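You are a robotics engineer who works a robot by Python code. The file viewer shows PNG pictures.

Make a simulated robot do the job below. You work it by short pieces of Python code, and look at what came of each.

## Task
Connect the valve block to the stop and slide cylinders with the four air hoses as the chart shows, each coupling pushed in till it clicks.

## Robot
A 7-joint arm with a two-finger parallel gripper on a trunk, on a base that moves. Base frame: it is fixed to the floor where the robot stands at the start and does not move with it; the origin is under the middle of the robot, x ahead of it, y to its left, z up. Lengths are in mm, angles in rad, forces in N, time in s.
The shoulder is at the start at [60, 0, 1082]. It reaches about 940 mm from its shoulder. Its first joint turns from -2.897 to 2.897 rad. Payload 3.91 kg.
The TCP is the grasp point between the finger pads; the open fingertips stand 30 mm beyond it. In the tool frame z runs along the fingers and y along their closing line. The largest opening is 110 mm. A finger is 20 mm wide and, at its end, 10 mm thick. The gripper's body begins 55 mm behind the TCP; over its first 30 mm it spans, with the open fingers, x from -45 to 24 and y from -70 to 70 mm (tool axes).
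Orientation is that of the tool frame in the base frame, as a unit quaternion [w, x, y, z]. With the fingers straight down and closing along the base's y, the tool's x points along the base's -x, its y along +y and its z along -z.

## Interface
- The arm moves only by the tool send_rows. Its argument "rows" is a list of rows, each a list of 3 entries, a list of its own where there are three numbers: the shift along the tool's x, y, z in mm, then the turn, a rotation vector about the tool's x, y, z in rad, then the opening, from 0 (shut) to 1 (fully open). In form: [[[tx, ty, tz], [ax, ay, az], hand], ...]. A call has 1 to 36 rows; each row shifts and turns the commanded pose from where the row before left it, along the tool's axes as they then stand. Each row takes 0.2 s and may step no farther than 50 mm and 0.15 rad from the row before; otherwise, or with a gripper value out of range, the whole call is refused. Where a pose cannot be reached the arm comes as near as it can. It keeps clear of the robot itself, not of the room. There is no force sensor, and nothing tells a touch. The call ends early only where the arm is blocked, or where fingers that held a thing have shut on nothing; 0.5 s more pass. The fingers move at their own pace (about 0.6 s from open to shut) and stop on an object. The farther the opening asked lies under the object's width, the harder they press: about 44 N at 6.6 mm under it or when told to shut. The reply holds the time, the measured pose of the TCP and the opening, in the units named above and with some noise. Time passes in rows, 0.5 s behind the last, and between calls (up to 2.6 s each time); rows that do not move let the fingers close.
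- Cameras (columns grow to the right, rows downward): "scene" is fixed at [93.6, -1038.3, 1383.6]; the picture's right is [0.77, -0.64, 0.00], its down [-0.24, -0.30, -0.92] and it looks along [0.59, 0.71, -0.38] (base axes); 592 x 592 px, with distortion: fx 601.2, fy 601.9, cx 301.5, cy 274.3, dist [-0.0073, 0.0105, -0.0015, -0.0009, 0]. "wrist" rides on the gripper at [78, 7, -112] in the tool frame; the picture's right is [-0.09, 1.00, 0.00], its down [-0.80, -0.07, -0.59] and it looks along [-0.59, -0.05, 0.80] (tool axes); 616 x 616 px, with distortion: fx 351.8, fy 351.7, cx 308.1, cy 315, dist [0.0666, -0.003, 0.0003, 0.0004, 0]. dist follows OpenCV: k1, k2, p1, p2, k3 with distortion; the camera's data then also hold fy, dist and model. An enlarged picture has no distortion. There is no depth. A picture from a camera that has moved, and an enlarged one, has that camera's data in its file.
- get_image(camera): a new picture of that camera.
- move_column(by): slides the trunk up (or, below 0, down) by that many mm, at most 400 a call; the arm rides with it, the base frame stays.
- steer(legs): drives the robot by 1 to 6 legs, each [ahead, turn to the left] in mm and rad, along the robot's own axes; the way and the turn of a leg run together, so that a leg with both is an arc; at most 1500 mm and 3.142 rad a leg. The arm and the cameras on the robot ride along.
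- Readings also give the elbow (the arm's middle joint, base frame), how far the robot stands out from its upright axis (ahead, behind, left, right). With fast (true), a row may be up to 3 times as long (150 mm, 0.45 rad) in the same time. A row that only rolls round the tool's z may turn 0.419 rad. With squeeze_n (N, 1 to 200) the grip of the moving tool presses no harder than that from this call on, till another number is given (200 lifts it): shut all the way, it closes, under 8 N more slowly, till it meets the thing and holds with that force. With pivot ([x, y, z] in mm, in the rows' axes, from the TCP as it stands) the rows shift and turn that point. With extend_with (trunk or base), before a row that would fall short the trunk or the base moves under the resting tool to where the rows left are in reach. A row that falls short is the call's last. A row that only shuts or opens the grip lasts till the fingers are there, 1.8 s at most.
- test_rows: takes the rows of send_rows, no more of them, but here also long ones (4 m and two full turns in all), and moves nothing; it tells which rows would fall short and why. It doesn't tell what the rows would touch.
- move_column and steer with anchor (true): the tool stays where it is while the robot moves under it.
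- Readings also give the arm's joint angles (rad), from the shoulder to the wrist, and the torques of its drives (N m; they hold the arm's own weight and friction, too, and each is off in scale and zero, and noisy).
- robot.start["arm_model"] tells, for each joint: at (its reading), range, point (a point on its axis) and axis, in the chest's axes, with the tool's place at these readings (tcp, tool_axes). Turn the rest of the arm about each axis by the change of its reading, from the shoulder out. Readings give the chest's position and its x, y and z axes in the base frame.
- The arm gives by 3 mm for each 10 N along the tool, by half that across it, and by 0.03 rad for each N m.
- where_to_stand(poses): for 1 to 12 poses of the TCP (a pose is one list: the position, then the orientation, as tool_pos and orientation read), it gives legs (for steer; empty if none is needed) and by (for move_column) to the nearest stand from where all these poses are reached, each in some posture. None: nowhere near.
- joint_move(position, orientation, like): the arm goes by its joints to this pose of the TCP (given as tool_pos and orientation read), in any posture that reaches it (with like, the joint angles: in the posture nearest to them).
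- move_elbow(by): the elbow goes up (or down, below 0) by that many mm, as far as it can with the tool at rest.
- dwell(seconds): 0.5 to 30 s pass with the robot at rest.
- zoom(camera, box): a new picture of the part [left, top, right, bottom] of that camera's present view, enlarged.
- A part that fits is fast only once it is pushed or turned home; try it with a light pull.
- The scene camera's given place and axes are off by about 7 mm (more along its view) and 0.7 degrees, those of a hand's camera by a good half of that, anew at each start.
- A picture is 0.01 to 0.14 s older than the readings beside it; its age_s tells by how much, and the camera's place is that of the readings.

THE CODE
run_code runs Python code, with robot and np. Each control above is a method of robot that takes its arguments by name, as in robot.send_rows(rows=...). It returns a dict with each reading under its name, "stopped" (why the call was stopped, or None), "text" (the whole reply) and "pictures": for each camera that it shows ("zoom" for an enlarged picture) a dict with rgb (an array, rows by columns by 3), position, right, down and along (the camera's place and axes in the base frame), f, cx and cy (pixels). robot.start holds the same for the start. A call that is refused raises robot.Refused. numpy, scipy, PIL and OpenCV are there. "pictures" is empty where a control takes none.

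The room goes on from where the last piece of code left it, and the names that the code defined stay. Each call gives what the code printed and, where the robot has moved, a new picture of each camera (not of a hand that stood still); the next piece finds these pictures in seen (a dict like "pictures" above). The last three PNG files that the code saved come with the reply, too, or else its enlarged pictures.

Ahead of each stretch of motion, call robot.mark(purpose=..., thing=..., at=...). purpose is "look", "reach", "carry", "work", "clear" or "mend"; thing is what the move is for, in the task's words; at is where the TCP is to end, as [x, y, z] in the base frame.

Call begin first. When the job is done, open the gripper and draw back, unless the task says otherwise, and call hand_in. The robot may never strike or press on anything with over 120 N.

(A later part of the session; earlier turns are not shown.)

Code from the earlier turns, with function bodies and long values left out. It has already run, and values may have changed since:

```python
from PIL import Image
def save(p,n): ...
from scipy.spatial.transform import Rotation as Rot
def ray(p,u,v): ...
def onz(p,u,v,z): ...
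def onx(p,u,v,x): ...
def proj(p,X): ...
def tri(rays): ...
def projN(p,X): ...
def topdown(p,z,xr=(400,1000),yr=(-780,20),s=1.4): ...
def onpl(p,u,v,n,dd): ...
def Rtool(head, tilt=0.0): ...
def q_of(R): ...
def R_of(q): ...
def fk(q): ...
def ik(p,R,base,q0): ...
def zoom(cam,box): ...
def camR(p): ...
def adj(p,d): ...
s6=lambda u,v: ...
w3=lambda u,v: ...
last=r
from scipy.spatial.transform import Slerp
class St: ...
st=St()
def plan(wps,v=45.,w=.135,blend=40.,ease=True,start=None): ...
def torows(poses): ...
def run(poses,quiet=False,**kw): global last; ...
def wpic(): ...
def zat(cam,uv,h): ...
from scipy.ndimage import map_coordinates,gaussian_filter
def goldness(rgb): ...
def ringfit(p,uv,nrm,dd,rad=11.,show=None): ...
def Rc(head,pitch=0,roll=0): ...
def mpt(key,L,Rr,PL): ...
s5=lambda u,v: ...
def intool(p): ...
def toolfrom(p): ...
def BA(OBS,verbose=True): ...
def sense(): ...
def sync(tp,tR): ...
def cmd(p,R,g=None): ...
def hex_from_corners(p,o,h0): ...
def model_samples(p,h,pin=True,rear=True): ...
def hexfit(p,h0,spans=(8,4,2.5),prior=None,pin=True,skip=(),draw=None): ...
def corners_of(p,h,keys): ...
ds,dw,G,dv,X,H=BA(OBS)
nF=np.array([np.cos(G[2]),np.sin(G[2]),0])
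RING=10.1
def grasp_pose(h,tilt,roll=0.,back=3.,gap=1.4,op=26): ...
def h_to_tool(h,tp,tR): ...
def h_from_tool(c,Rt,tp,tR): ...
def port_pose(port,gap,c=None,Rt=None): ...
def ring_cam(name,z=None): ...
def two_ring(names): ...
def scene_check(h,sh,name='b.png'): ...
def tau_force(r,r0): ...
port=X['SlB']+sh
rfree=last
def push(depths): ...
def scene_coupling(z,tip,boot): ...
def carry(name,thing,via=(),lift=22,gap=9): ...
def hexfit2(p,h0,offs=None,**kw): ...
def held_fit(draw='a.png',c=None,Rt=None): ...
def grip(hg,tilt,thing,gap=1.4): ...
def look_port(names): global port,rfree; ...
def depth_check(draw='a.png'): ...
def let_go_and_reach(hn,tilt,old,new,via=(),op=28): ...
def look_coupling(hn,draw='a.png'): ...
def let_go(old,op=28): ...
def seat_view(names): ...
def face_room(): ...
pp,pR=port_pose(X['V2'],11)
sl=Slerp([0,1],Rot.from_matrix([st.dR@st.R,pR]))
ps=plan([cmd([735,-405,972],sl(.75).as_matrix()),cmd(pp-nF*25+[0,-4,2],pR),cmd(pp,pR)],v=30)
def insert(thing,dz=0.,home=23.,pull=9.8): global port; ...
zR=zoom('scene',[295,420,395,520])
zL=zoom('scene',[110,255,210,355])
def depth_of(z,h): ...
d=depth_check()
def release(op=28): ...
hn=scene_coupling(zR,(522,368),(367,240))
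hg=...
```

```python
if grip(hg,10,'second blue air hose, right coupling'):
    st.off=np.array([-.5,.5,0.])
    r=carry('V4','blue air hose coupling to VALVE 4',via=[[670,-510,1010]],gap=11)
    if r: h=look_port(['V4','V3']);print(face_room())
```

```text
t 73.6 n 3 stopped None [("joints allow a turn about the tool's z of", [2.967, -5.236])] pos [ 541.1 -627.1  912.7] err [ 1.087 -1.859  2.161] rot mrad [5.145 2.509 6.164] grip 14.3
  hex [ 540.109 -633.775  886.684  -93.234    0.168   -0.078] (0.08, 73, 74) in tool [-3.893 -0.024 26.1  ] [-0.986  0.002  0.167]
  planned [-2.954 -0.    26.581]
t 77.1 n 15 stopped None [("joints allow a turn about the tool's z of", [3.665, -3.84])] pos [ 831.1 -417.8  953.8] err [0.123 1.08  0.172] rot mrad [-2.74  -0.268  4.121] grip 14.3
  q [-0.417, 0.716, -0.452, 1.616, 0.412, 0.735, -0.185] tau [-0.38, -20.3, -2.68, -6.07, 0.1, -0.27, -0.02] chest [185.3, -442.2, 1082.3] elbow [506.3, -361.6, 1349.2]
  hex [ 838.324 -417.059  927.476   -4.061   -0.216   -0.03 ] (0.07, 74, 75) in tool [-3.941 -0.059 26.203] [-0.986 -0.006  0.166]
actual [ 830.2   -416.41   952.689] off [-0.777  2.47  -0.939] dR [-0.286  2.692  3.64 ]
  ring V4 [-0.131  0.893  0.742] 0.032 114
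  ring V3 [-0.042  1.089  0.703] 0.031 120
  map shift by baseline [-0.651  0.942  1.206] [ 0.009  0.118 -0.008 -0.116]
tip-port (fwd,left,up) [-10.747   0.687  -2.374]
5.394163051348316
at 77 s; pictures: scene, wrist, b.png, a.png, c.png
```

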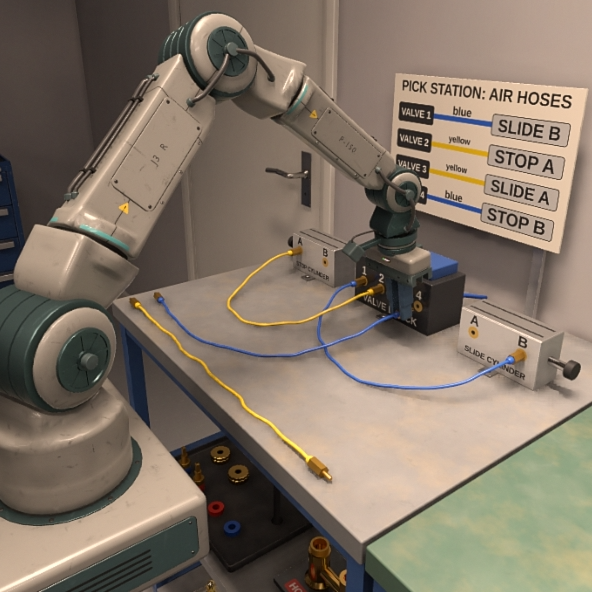

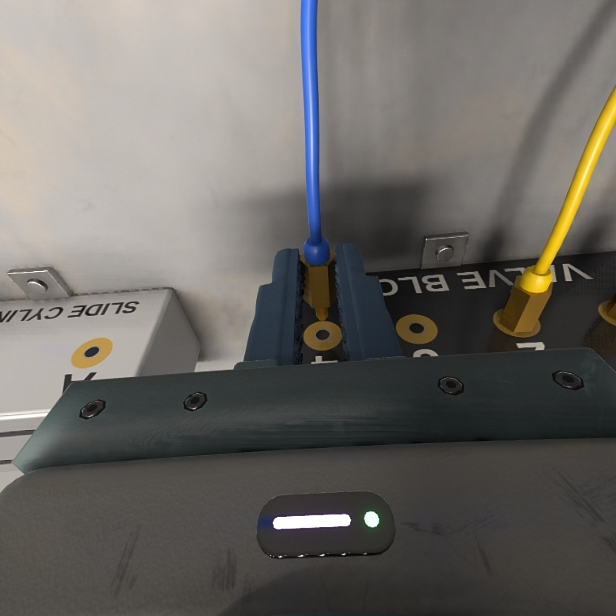

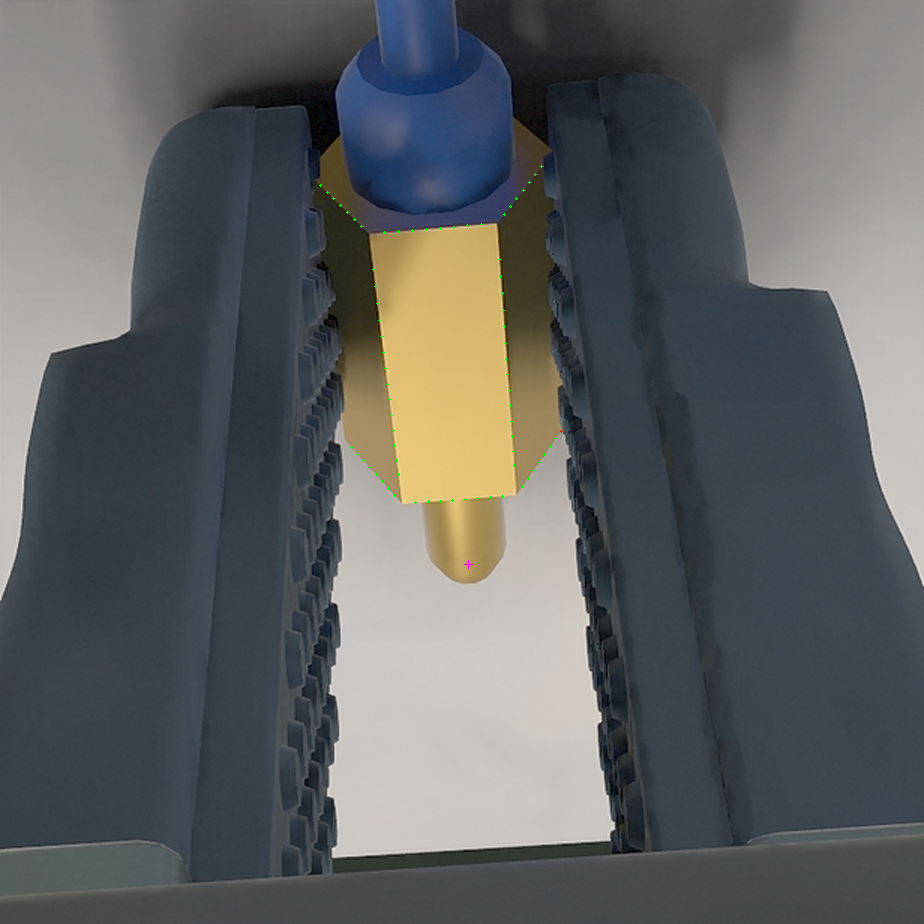

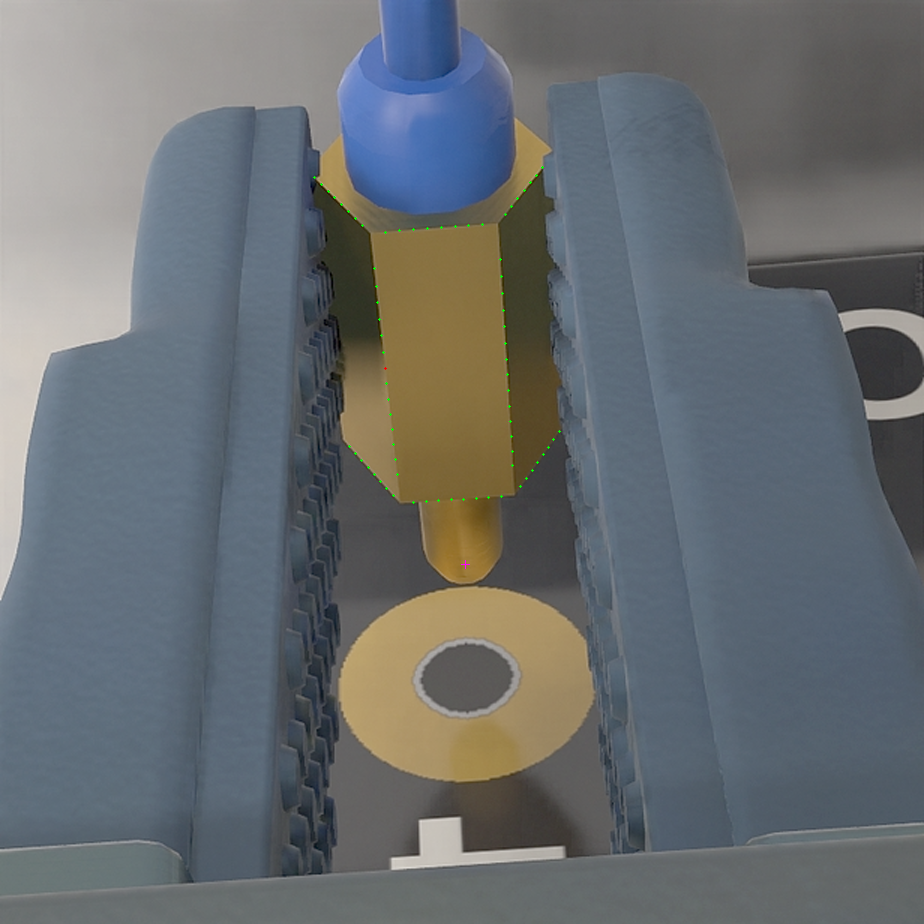

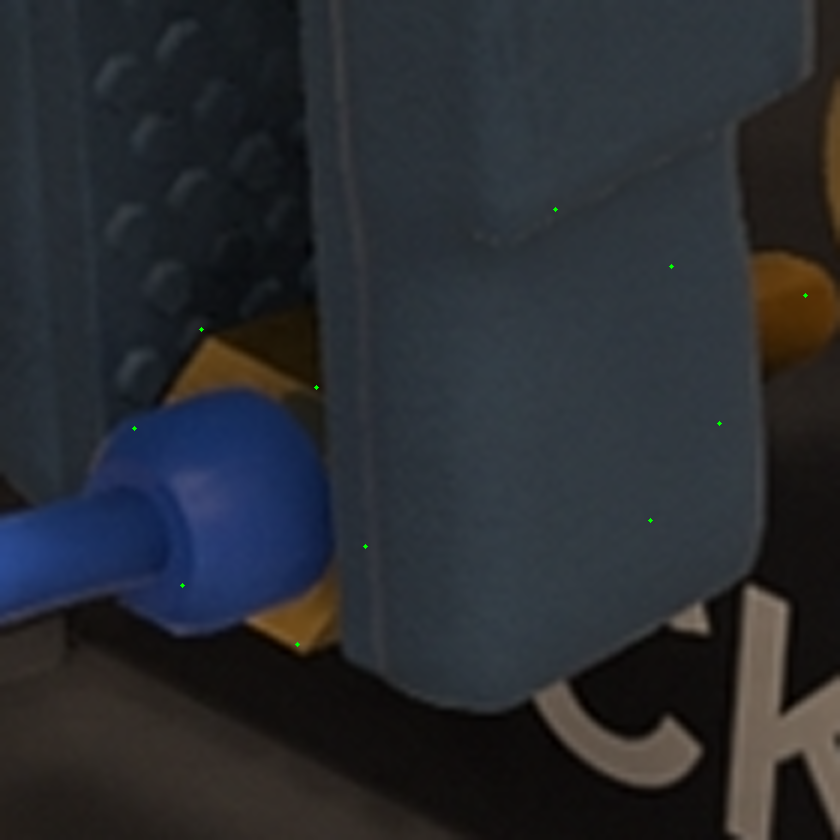

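```python
print(insert('blue air hose coupling into VALVE 4',dz=.25))
zL=zoom('scene',[110,255,210,355]);save(zL,'c.png')
```

```text
t 78.5 n 5 stopped None [("joints allow a turn about the tool's z of", [3.665, -3.84])] pos [ 849.6 -420.4  955.3] err [ 1.073  0.636 -0.824] rot mrad [4.47  5.367 3.243] grip 14.3
  q [-0.389, 0.747, -0.442, 1.543, 0.412, 0.775, -0.192] tau [0.39, -21.93, -2.9, -7.54, 0.25, -1.05, -0.08] chest [185.2, -442.3, 1082.3] elbow [516.4, -368.2, 1335.9]
  force [3.057 0.302 1.471]
  hex [ 855.285 -418.631  929.618   -3.468   -0.642    0.63 ] (0.08, 75, 75) in tool [-3.96  -0.054 26.293] [-0.985 -0.004  0.172]
  DEPTH (6.45, 22.8)
t 79.5 n 4 stopped None [("joints allow a turn about the tool's z of", [3.665, -3.665])] pos [ 857.9 -420.4  955.1] err [-6.597  1.614 -1.024] rot mrad [ 4.885 19.475  3.268] grip 14.3
  q [-0.375, 0.775, -0.438, 1.489, 0.41, 0.815, -0.183] tau [1.1, -23.07, -4.54, -12.83, 0.39, -3.79, -0.01] chest [183.4, -441.3, 1082.6] elbow [524.0, -365.4, 1330.4]
  force [15.498  0.746  1.505]
  hex [ 863.033 -420.426  930.07    -3.344   -1.485    0.668] (0.12, 72, 74) in tool [-3.924 -0.048 26.319] [-0.984 -0.003  0.176]
  DEPTH (14.15, 15.2)
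t 80.5 n 3 stopped None [("joints allow a turn about the tool's z of", [3.665, -3.84])] pos [ 856.  -419.9  955.5] err [ 4.678  1.307 -0.624] rot mrad [ 2.124 -6.526  3.099] grip 14.3
  q [-0.386, 0.75, -0.438, 1.534, 0.412, 0.766, -0.19] tau [-0.55, -21.45, -2.54, -4.44, -0.21, 1.72, 0.01] chest [187.2, -443.4, 1081.9] elbow [518.4, -366.8, 1337.9]
  force [-9.463 -1.17   5.015]
  hex [ 862.841 -419.327  928.191   -3.442    0.041    0.638] (0.08, 71, 75) in tool [-3.944 -0.047 26.28 ] [-0.985 -0.003  0.173]
  DEPTH (13.35, 16.4)
False
at 80 s; pictures: scene, wrist, a.png, c.png
```

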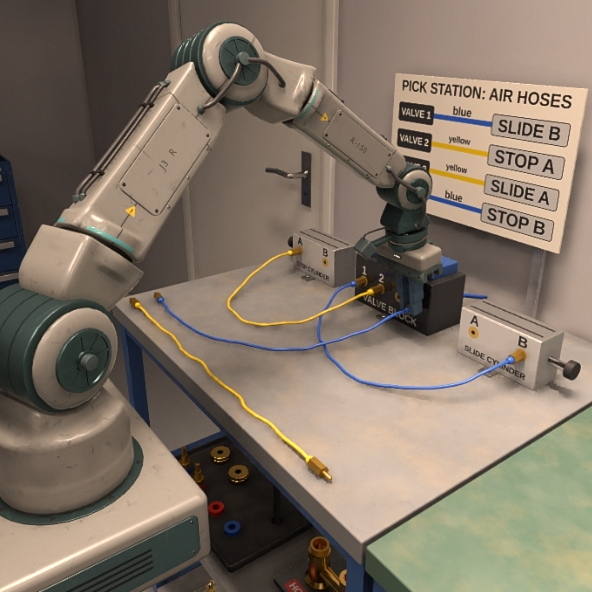

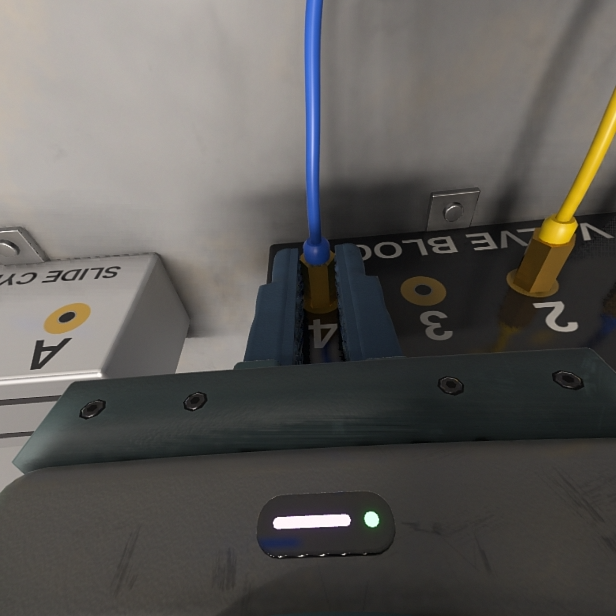

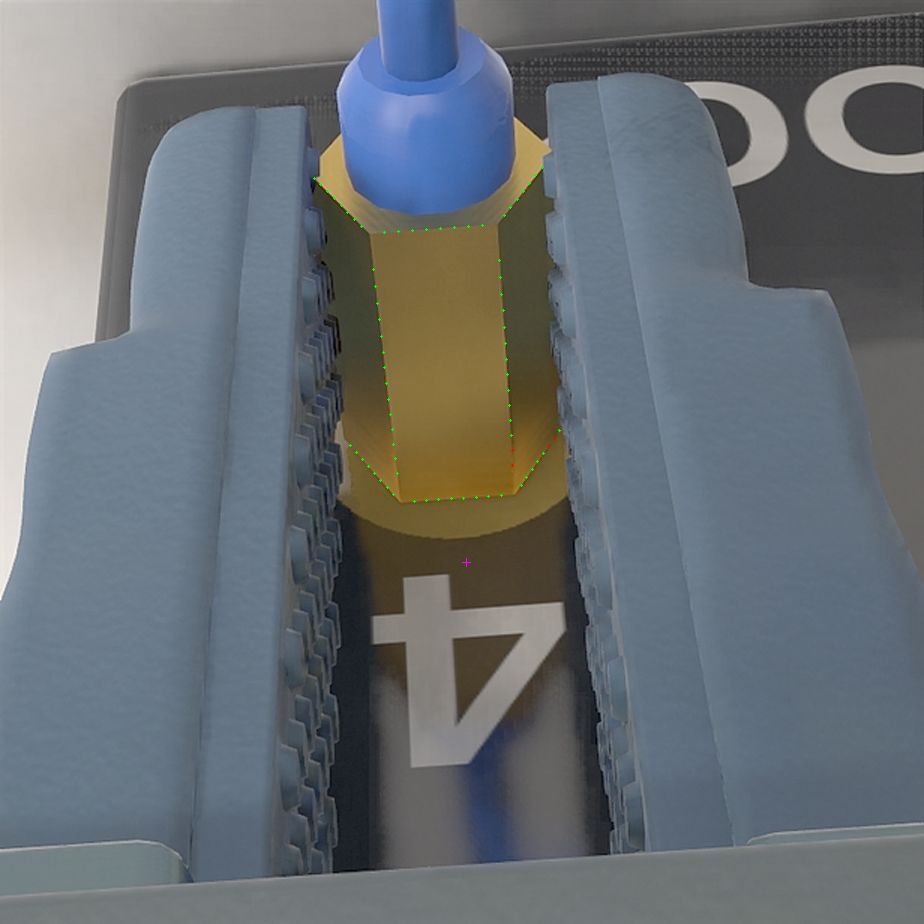

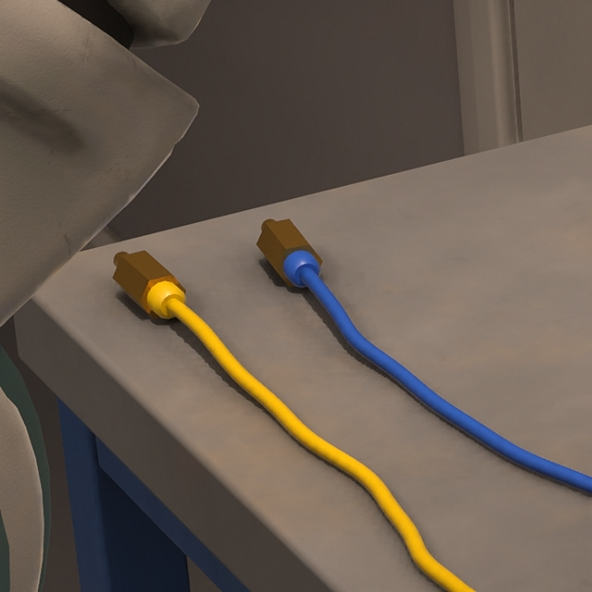

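```python
depth_check()
push([7.5]);depth_check()
```

```text
hex [ 862.851 -419.328  928.18    -3.442    0.045    0.635] (0.08, 71, 75) in tool [-3.953 -0.048 26.293] [-0.985 -0.003  0.173]
  DEPTH (13.35, 15.7)
t 81.0 n 1 stopped None [("joints allow a turn about the tool's z of", [3.665, -3.84])] pos [ 852.8 -418.9  956.4] err [3.774 2.166 0.276] rot mrad [ 2.124 -6.526  3.099] grip 14.3
  q [-0.387, 0.745, -0.436, 1.545, 0.412, 0.759, -0.192] tau [-0.66, -22.06, -2.73, -3.96, -0.23, 1.65, -0.02] chest [186.9, -443.4, 1082.0] elbow [518.9, -364.2, 1339.0]
  force [-9.637 -1.439  5.384]
  hex [ 859.711 -420.185  929.125   -3.4      0.039    0.675] (0.07, 72, 72) in tool [-3.942 -0.052 26.283] [-0.985 -0.003  0.173]
  DEPTH (10.7, 17.5)
at 81 s; pictures: scene, wrist, a.png
```

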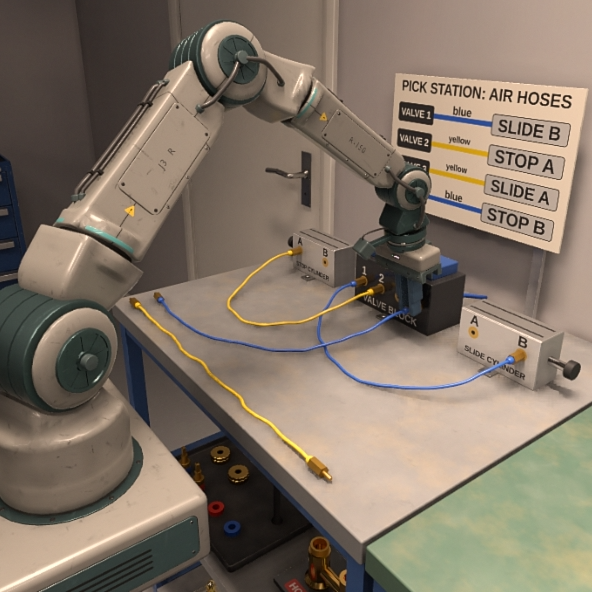

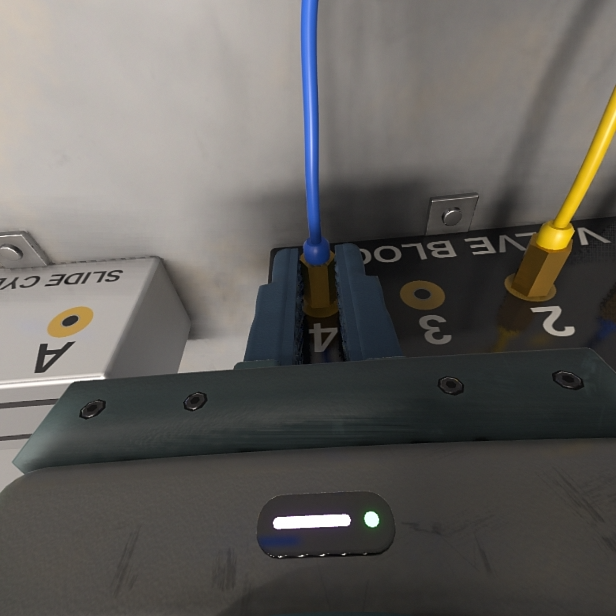

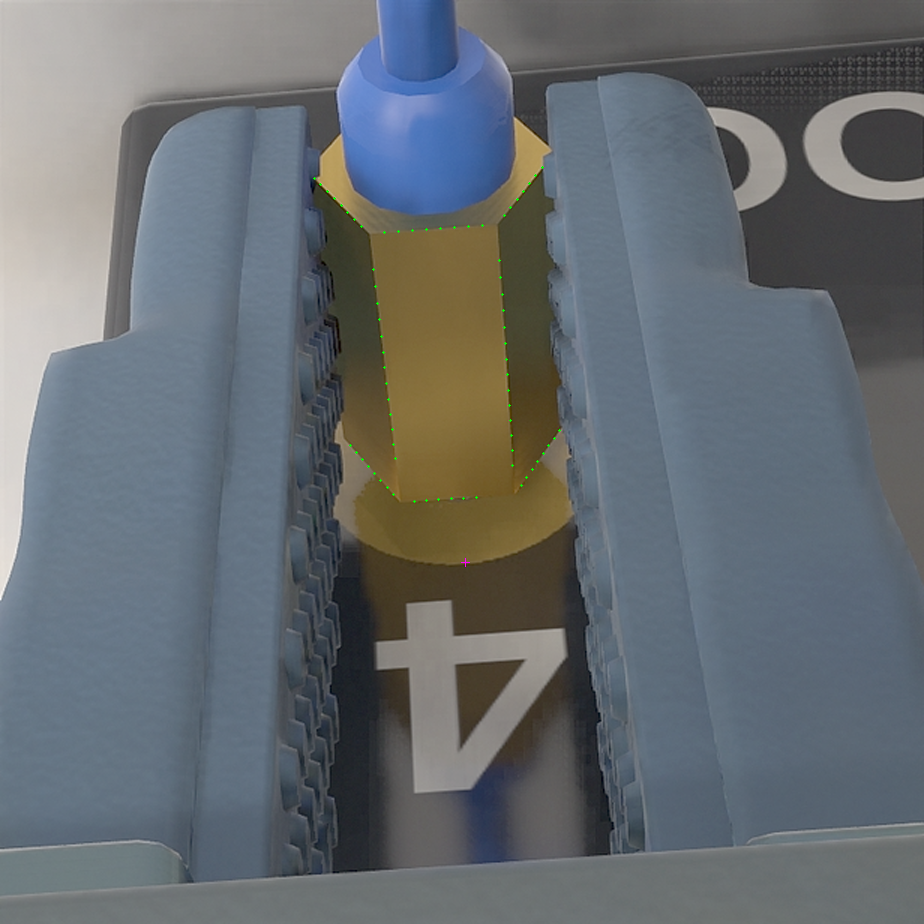

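```python
robot.mark(purpose='mend',thing='blue air hose coupling out of VALVE 4',at=[float(a) for a in port_pose(port,6)[0]])
def f6(): return round((rfree['joint torques'][5]-last['joint torques'][5])/.228,1)
for ds_ in ([4.5],[1.5],[-2,-6]):
    push(ds_);depth_check();print('  F6',f6())
h=look_port(['V4','V3'])
```

```text
t 81.7 n 1 stopped None [("joints allow a turn about the tool's z of", [3.665, -3.84])] pos [ 845.5 -420.7  955.3] err [-0.532  0.183 -0.824] rot mrad [4.411 3.374 3.247] grip 14.3
  q [-0.391, 0.737, -0.438, 1.56, 0.408, 0.763, -0.192] tau [-0.3, -22.19, -3.34, -7.25, -0.02, -0.22, 0.03] chest [185.6, -443.3, 1081.7] elbow [513.6, -366.6, 1340.8]
  force [-0.803 -0.517  3.991]
  hex [ 852.692 -418.974  929.215   -3.281   -0.459    0.707] (0.09, 74, 75) in tool [-3.959 -0.05  26.301] [-0.985 -0.003  0.172]
  DEPTH (3.55, 33.2)
  F6 -0.2
t 82.2 n 1 stopped None [("joints allow a turn about the tool's z of", [3.665, -3.84])] pos [ 843.1 -419.1  956.9] err [0.063 1.599 0.776] rot mrad [ 4.293 -0.61   3.256] grip 14.3
  q [-0.393, 0.728, -0.438, 1.574, 0.408, 0.756, -0.192] tau [-0.48, -20.86, -2.99, -6.74, 0.06, -0.52, 0.03] chest [185.4, -443.4, 1081.7] elbow [509.1, -368.0, 1342.1]
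  force [ 0.931 -0.089  0.868]
  hex [ 850.092 -419.593  930.881   -3.202   -0.389    0.673] (0.11, 74, 75) in tool [-3.956 -0.05  26.299] [-0.985 -0.003  0.173]
  DEPTH (2.55, 29.4)
  F6 1.1
t 83.0 n 2 stopped None [("joints allow a turn about the tool's z of", [3.665, -3.84])] pos [ 835.  -418.5  957.6] err [-0.551  1.741  1.476] rot mrad [ 6.454 -0.674  1.433] grip 14.3
  q [-0.401, 0.709, -0.438, 1.606, 0.407, 0.74, -0.194] tau [-0.24, -19.21, -2.8, -6.36, -0.01, -0.11, -0.03] chest [185.3, -443.4, 1081.7] elbow [508.1, -367.0, 1348.6]
  force [-0.115 -0.301 -0.711]
  hex [ 842.394 -418.041  933.244   -3.356   -0.179    0.655] (0.07, 72, 73) in tool [-3.918 -0.05  26.241] [-0.985 -0.003  0.173]
  DEPTH (8.95, 13.3)
  F6 -0.7
  hex [ 842.424 -418.042  933.216   -3.351   -0.154    0.656] (0.07, 72, 73) in tool [-3.943 -0.05  26.274] [-0.985 -0.003  0.172]
actual [ 834.084 -417.669  958.438] off [-1.468  2.572  2.315] dR [ 5.068 -1.196  3.553]
  ring V4 [0.385 1.032 0.946] 0.034 106
  ring V3 [0.349 1.238 0.974] 0.028 120
  map shift by baseline [-0.237  1.078  1.507] [-0.005 -0.069  0.005  0.068]
tip-port (fwd,left,up) [-6.998  0.118  3.092]
at 83 s; pictures: scene, wrist, a.png, c.png
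```

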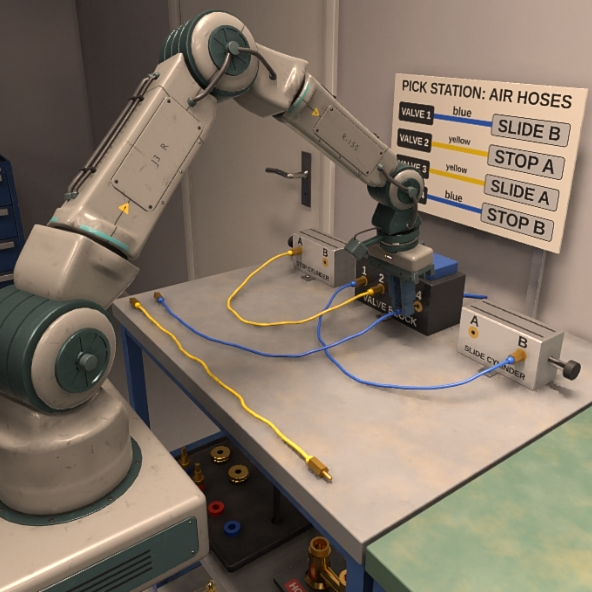

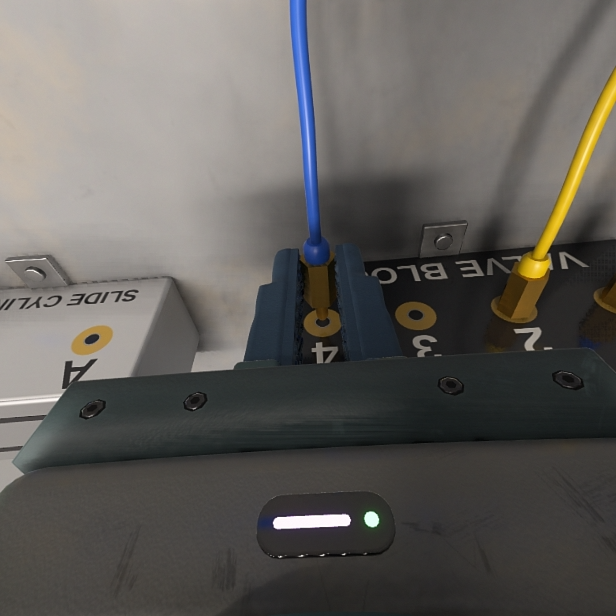

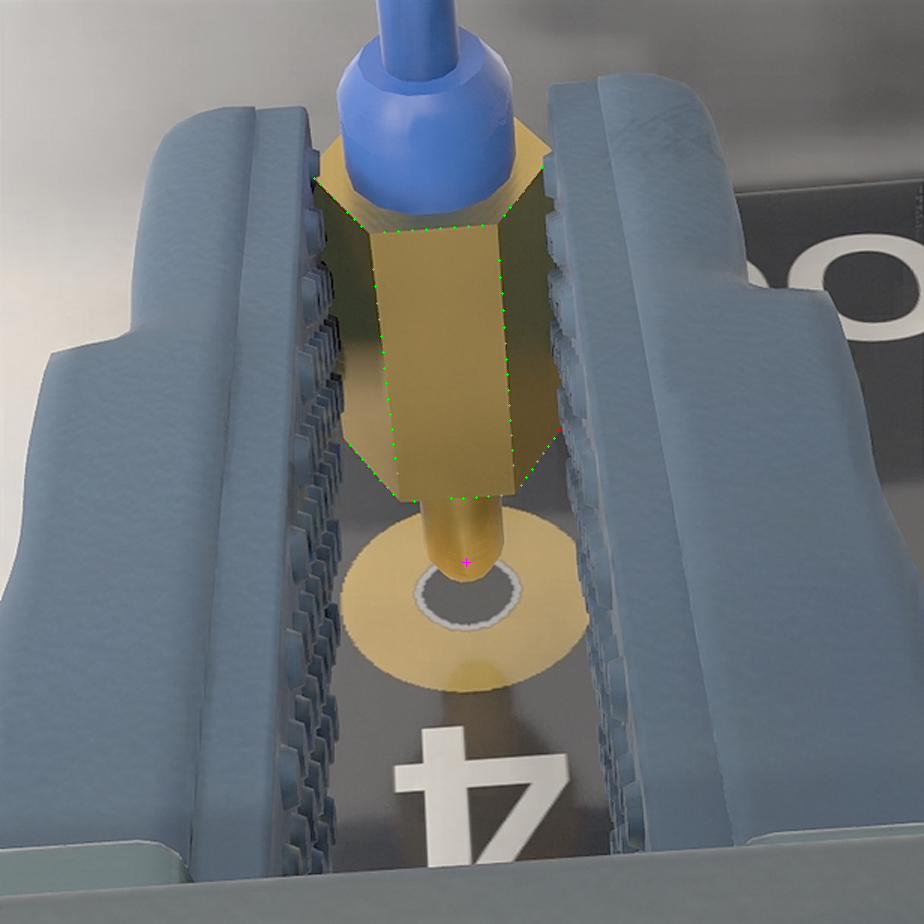

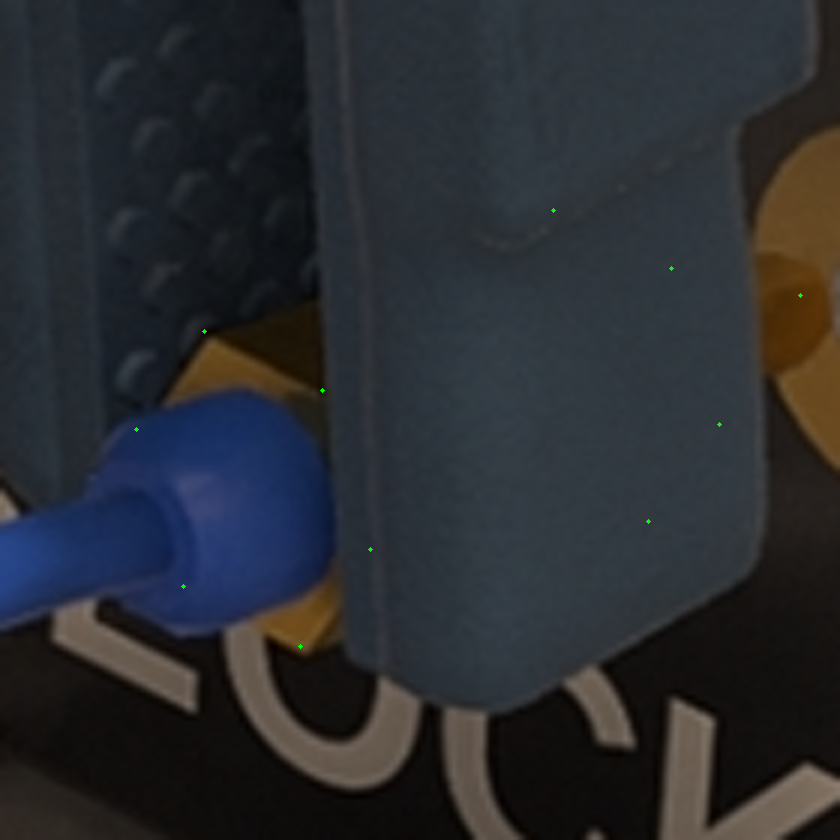

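```python
robot.mark(purpose='work',thing='blue air hose coupling into VALVE 4',at=[float(a) for a in port_pose(port,-14)[0]])
p0=st.p.copy()
r=run([(p0+nF*2.5+[0,0,-.5],st.R,0.),(p0+nF*5+[0,0,-.8],st.R,0.)])
h=look_port(['V4','V3'])
```

```text
t 83.7 n 2 stopped None [("joints allow a turn about the tool's z of", [3.665, -3.84])] pos [ 840.  -419.6  956.5] err [-0.542  0.946  1.176] rot mrad [ 4.462 -0.615  1.264] grip 14.3
  q [-0.396, 0.723, -0.436, 1.587, 0.407, 0.749, -0.192] tau [0.31, -20.09, -2.56, -6.1, 0.07, -0.27, -0.08] chest [185.7, -443.4, 1081.7] elbow [509.3, -368.4, 1343.7]
  hex [ 846.298 -418.426  929.443   -3.339   -0.366    0.597] (0.08, 70, 71) in tool [-3.908 -0.051 26.225] [-0.985 -0.003  0.173]
actual [ 838.08  -418.034  954.649] off [-2.462  2.513 -0.675] dR [4.185 1.959 3.773]
  ring V4 [-0.243  0.73  -0.98 ] 0.035 103
  ring V3 [-0.245  0.889 -1.035] 0.025 120
  map shift by baseline [-0.674  0.763 -0.609] [-0.021 -0.281  0.02   0.277]
tip-port (fwd,left,up) [-2.69   0.319  1.339]
at 84 s; pictures: scene, wrist, a.png, c.png
```

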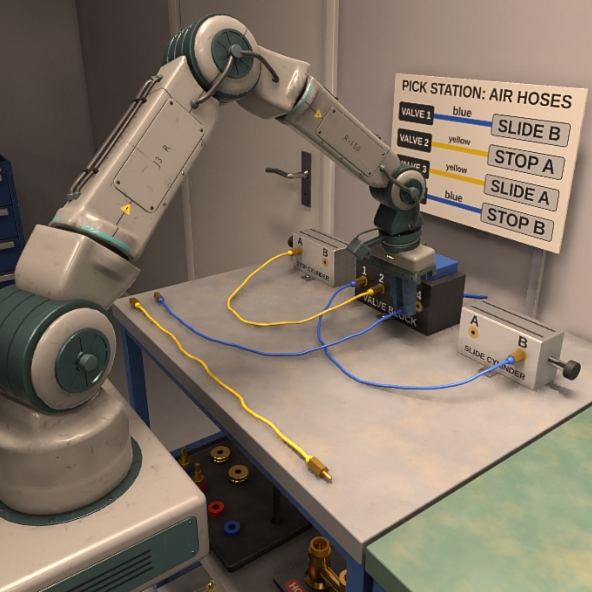

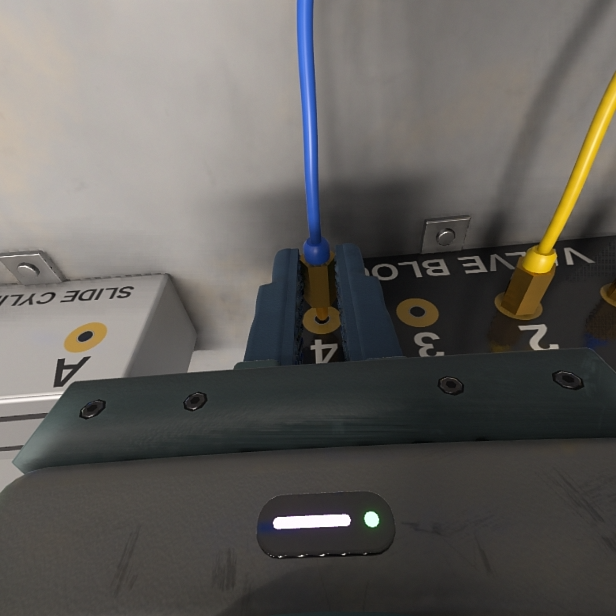

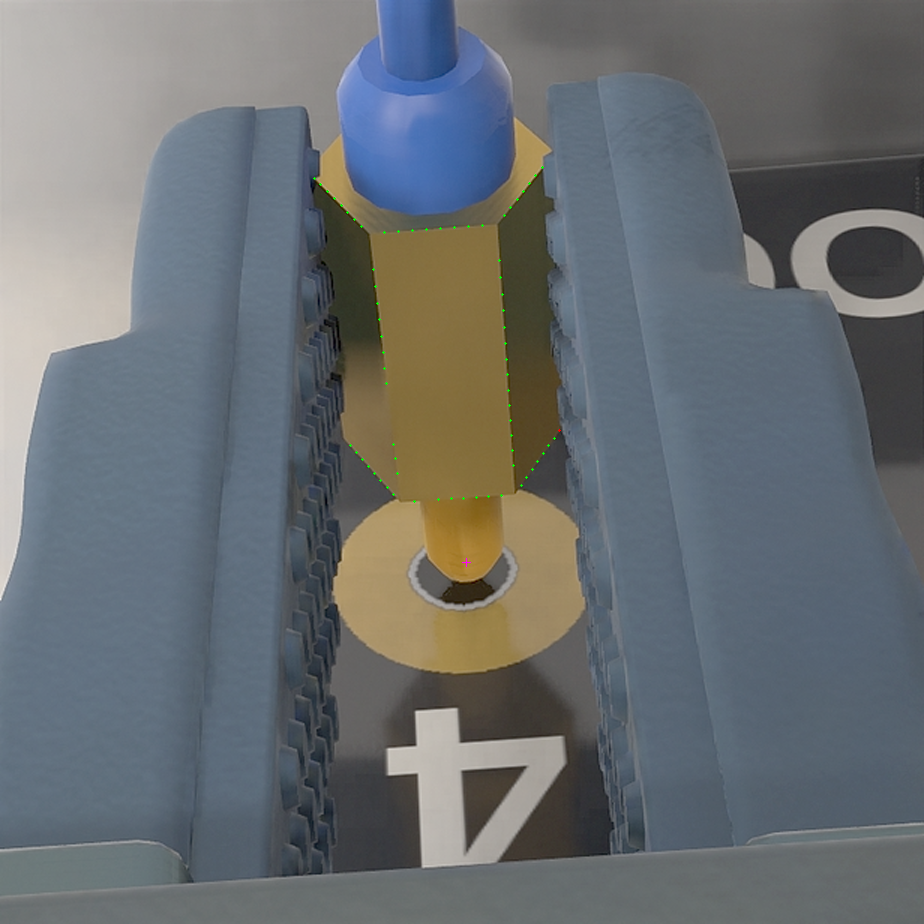

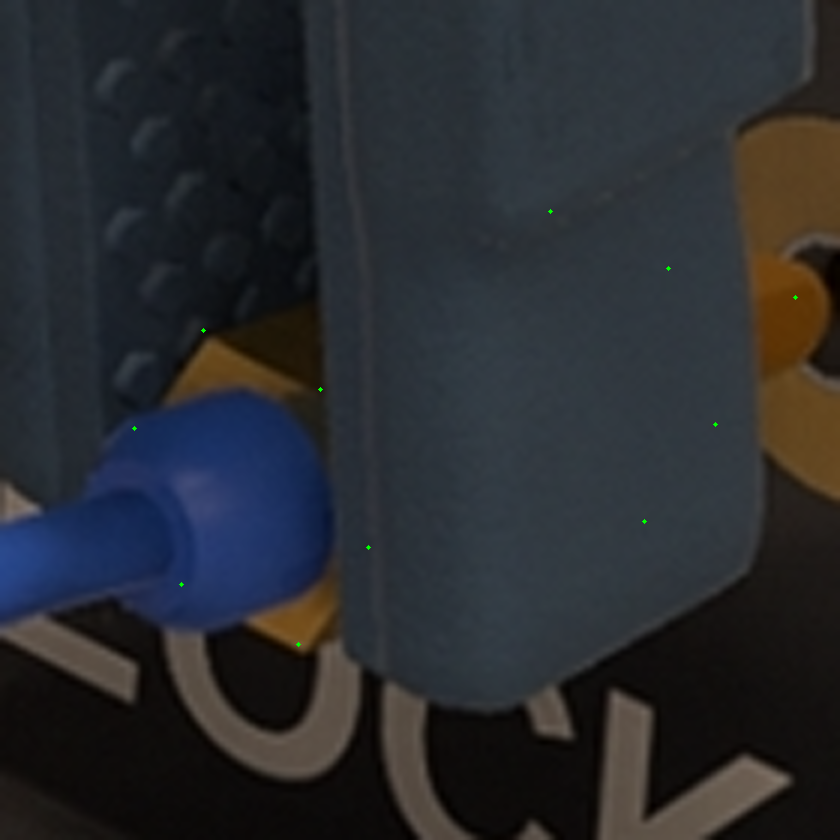

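```python
port=port+[0,0,.3]
def ppose(d):
    p,R=port_pose(port,-d);a=-max(0,d-17)*.0018
    Q=Rot.from_rotvec(np.cross([0,0,1],nF)*a).as_matrix();c=p+R@(st.c+12*st.Rt[:,0])
    return c+Q@(p-c),Q@R
def push(depths):
    r=run([(*cmd(*ppose(d))[:2],0.) for d in depths],quiet=True);print('  cmd',depths[-1],'force',tau_force(r,rfree),'F6',f6());return r
for ds_ in ([-.5,3,7],[10.5],[14],[17],[20,24,28,32]):
    push(ds_);d=depth_check()
```

```text
t 84.5 n 3 stopped None [("joints allow a turn about the tool's z of", [3.665, -3.84])] pos [ 846.5 -420.1  955.7] err [-3.546  1.135  1.634] rot mrad [5.177 5.619 5.816] grip 14.3
  cmd 7 force [ 4.383 -1.257 -0.636] F6 4.2
  hex [ 853.611 -418.576  928.898   -3.186   -0.137    0.349] (0.09, 74, 75) in tool [-3.961 -0.04  26.308] [-0.985 -0.002  0.172]
  DEPTH (4.75, 30.4)
t 85.0 n 1 stopped None [("joints allow a turn about the tool's z of", [3.665, -3.84])] pos [ 850.8 -420.3  956.9] err [-2.74   1.149  2.834] rot mrad [4.887 7.631 9.791] grip 14.3
  cmd 10.5 force [ 4.396 -1.249  1.695] F6 4.8
  hex [ 856.571 -420.121  929.775   -3.121   -0.333    0.494] (0.06, 74, 74) in tool [-3.955 -0.041 26.303] [-0.985 -0.002  0.172]
  DEPTH (7.95, 23.7)
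t 85.6 n 1 stopped None [("joints allow a turn about the tool's z of", [3.665, -3.84])] pos [ 851.1 -421.   954.8] err [-5.933  0.663  0.734] rot mrad [ 5.31  15.592  7.763] grip 14.3
  cmd 14 force [ 9.949 -1.183  0.757] F6 10.0
  hex [ 859.716 -418.779  928.401   -3.125   -0.672    0.459] (0.07, 70, 72) in tool [-3.977 -0.04  26.332] [-0.985 -0.002  0.172]
  DEPTH (9.3, 22.3)
t 86.2 n 1 stopped None [("joints allow a turn about the tool's z of", [3.665, -3.84])] pos [ 855.1 -421.   956.2] err [-4.928  0.846  2.134] rot mrad [ 5.248 13.599  7.772] grip 14.3
  cmd 17 force [ 9.498 -1.504  0.069] F6 9.6
  hex [ 862.141 -420.165  929.449   -3.103   -0.485    0.51 ] (0.06, 71, 74) in tool [-3.971 -0.042 26.323] [-0.985 -0.002  0.172]
  DEPTH (12.95, 16.2)
t 87.3 n 4 stopped None [("joints allow a turn about the tool's z of", [3.665, -3.665])] pos [ 862.1 -420.6  955.4] err [-12.229   2.123   1.894] rot mrad [ 3.401 36.651  1.368] grip 14.4
  cmd 32 force [25.966  1.288 -1.082] F6 25.9
  hex [ 866.192 -420.705  928.791   -3.422    0.126   -3.31 ] (0.18, 37, 45) in tool [-1.104 -0.46  25.482] [-0.987 -0.001  0.163]
  DEPTH (10.15, 1.9)
at 87 s; pictures: scene, wrist, a.png
```

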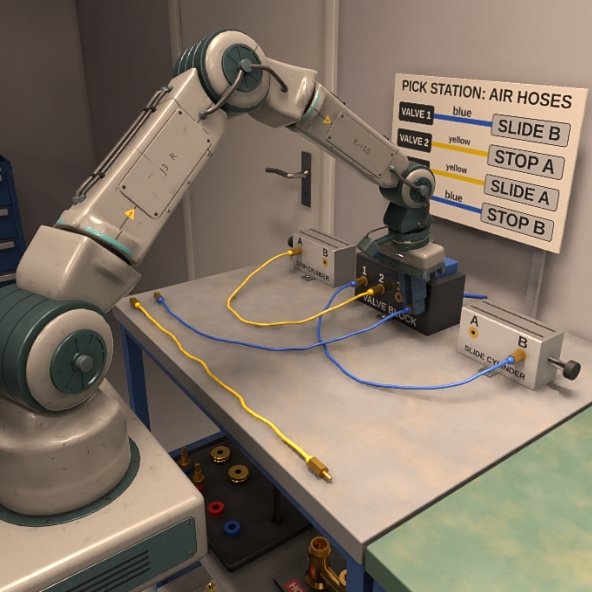

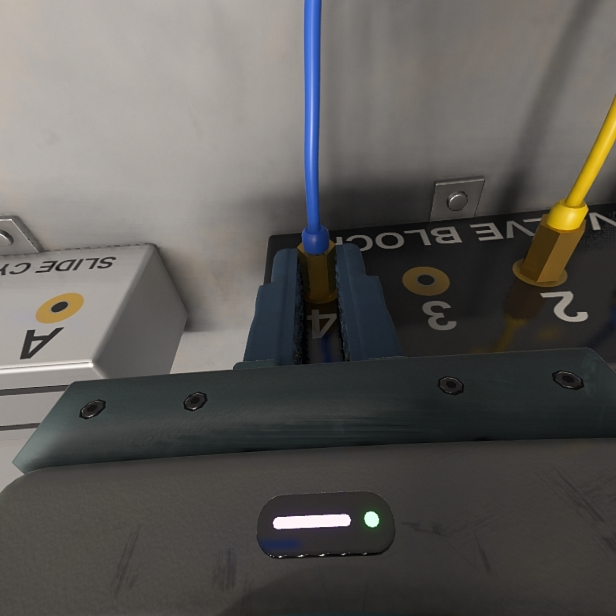

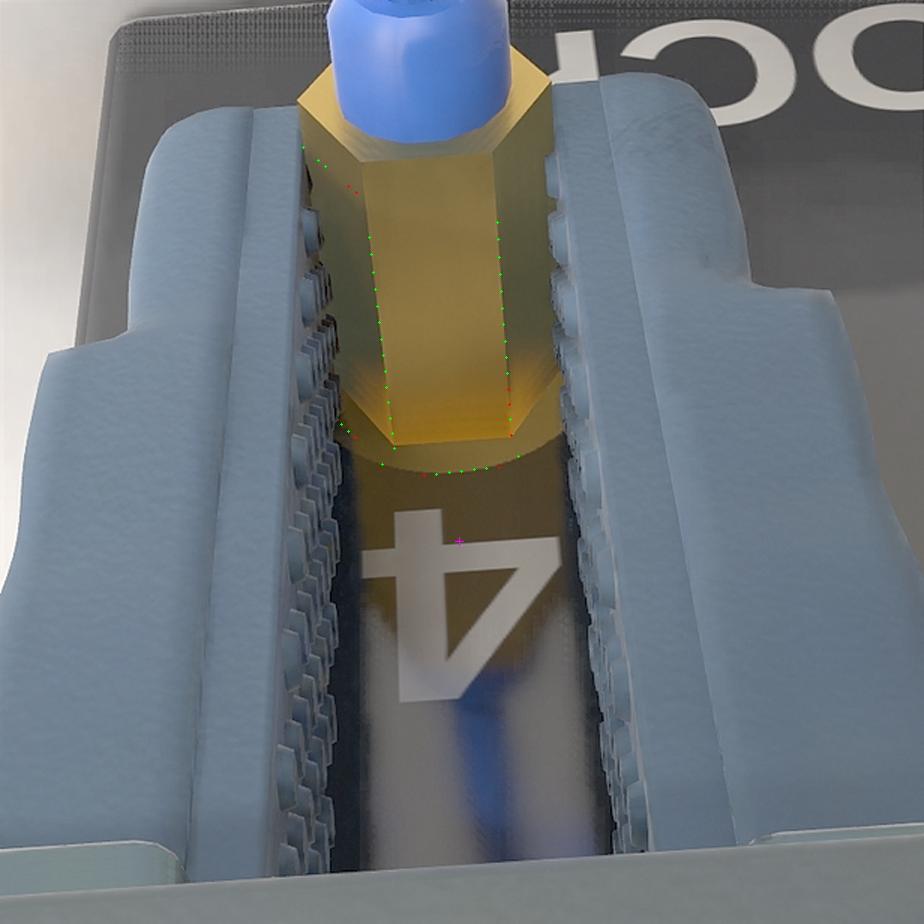

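```python
h,e,c,Rt,tp,tR,z=held_fit('a.png',st.c-4.7*st.Rt[:,0],st.Rt);print(depth_of(z,h));slip=(st.c-c)@st.Rt[:,0];print('slip',slip)
if e[1]>60:
    st.c=st.c-slip*st.Rt[:,0];print(face_room())
    push([22,16,11.5]);depth_check()
    push([9.5]);d=depth_check()
    if d>13.7: push([7.5]);d=depth_check()
```

```text
hex [ 863.383 -420.105  928.768   -3.476   -0.54     0.323] (0.08, 73, 75) in tool [ 1.699 -0.026 25.035] [-0.985 -0.002  0.174]
(14.1, 13.4)
slip 5.728589334207684
-0.3816234451740179
t 88.2 n 3 stopped None [("joints allow a turn about the tool's z of", [3.665, -3.84])] pos [ 861.8 -420.7  955.2] err [1.544 1.16  1.134] rot mrad [ 3.29  -2.302  1.695] grip 14.3
  cmd 11.5 force [-2.62  -1.237  3.429] F6 -1.5
  hex [ 863.604 -420.5    928.282   -3.391    0.186    0.588] (0.06, 73, 75) in tool [ 1.716 -0.027 25.039] [-0.985 -0.002  0.172]
  DEPTH (14.1, 14.0)
t 88.6 n 1 stopped None [("joints allow a turn about the tool's z of", [3.665, -3.84])] pos [ 861.7 -420.6  955.1] err [3.44  1.138 1.034] rot mrad [ 5.215 -4.534  1.821] grip 14.3
  cmd 9.5 force [-6.352 -1.392  4.196] F6 -5.3
  hex [ 862.142 -420.947  928.201   -3.477    0.404    0.607] (0.06, 72, 74) in tool [ 1.737 -0.028 25.008] [-0.985 -0.002  0.173]
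  DEPTH (14.05, 14.1)
t 89.2 n 1 stopped None [("joints allow a turn about the tool's z of", [3.665, -3.84])] pos [ 862.  -420.7  954.4] err [5.737 0.916 0.334] rot mrad [  4.967 -12.499   1.858] grip 14.3
  cmd 7.5 force [-9.647 -1.35   3.685] F6 -8.6
  hex [ 862.327 -420.169  928.306   -3.482    0.778    0.607] (0.06, 72, 74) in tool [ 1.711 -0.024 25.051] [-0.985 -0.001  0.172]
  DEPTH (13.3, 14.1)
at 89 s; pictures: scene, wrist, a.png
```

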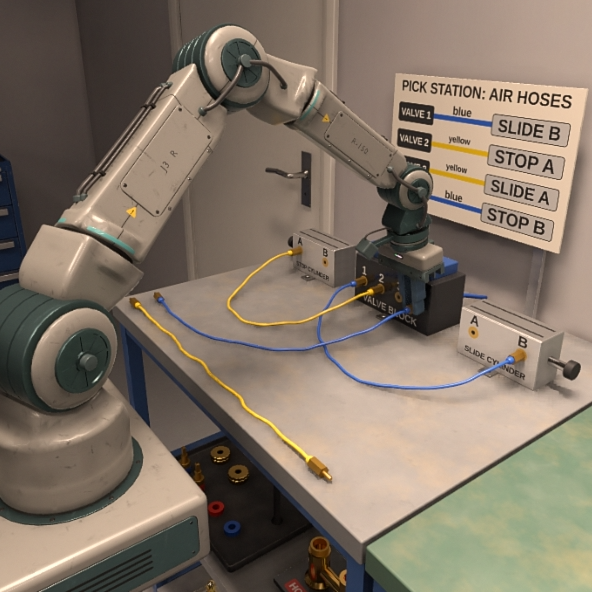

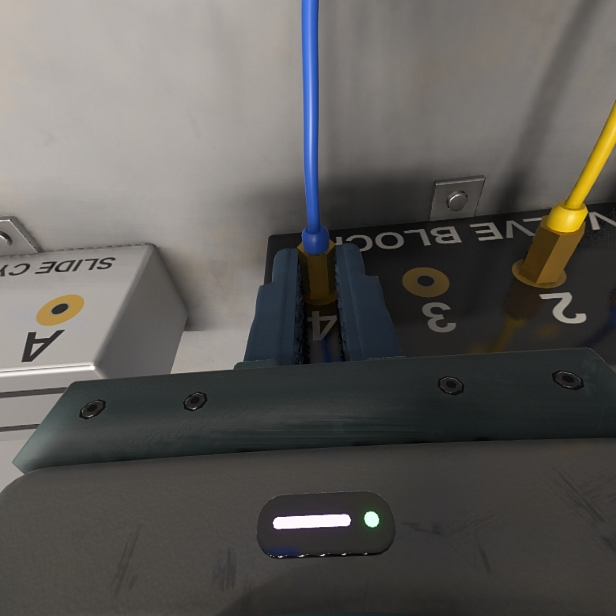

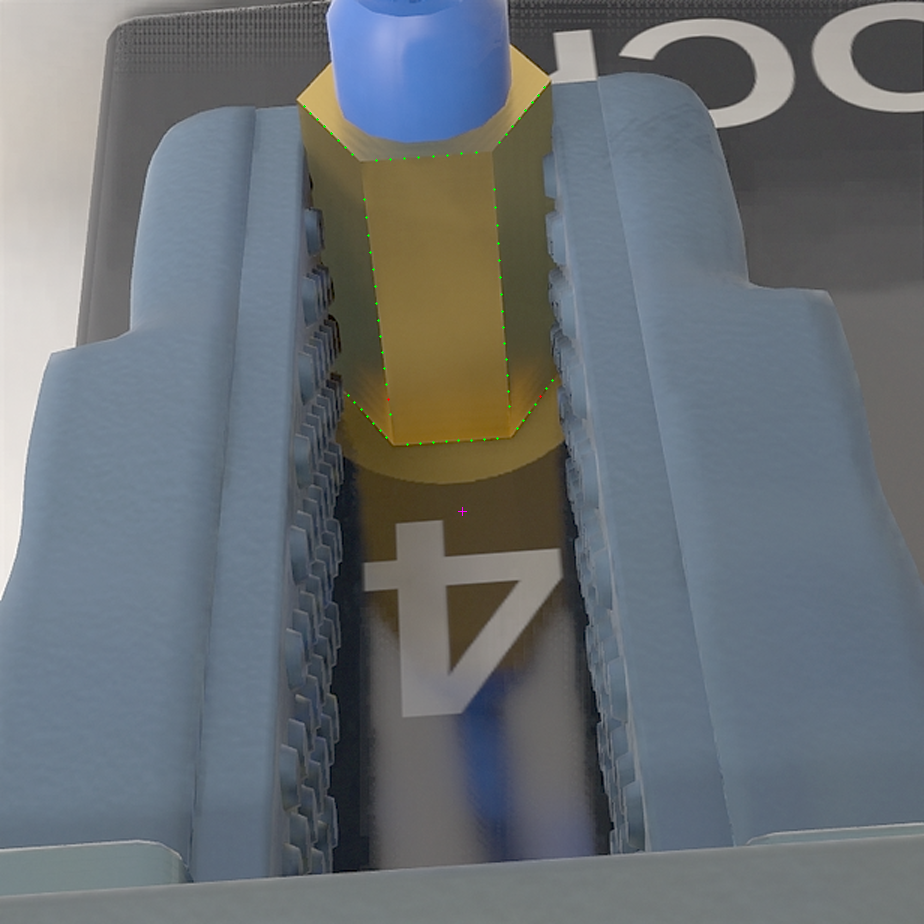

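```python
push([13,17.5,20.5]);d=depth_check()
zL=zoom('scene',[110,255,210,355]);save(zL,'c.png')
```

```text
t 90.2 n 3 stopped None [("joints allow a turn about the tool's z of", [3.665, -3.665])] pos [ 862.  -420.   955.5] err [-7.081  2.401  1.527] rot mrad [ 1.952 17.996  3.423] grip 14.3
  cmd 20.5 force [13.827  1.6    0.242] F6 13.6
  hex [ 863.898 -420.008  930.146   -3.588   -0.637    0.399] (0.06, 71, 73) in tool [ 1.791 -0.035 24.984] [-0.984 -0.002  0.176]
  DEPTH (14.1, 12.8)
at 90 s; pictures: scene, wrist, a.png, c.png
```

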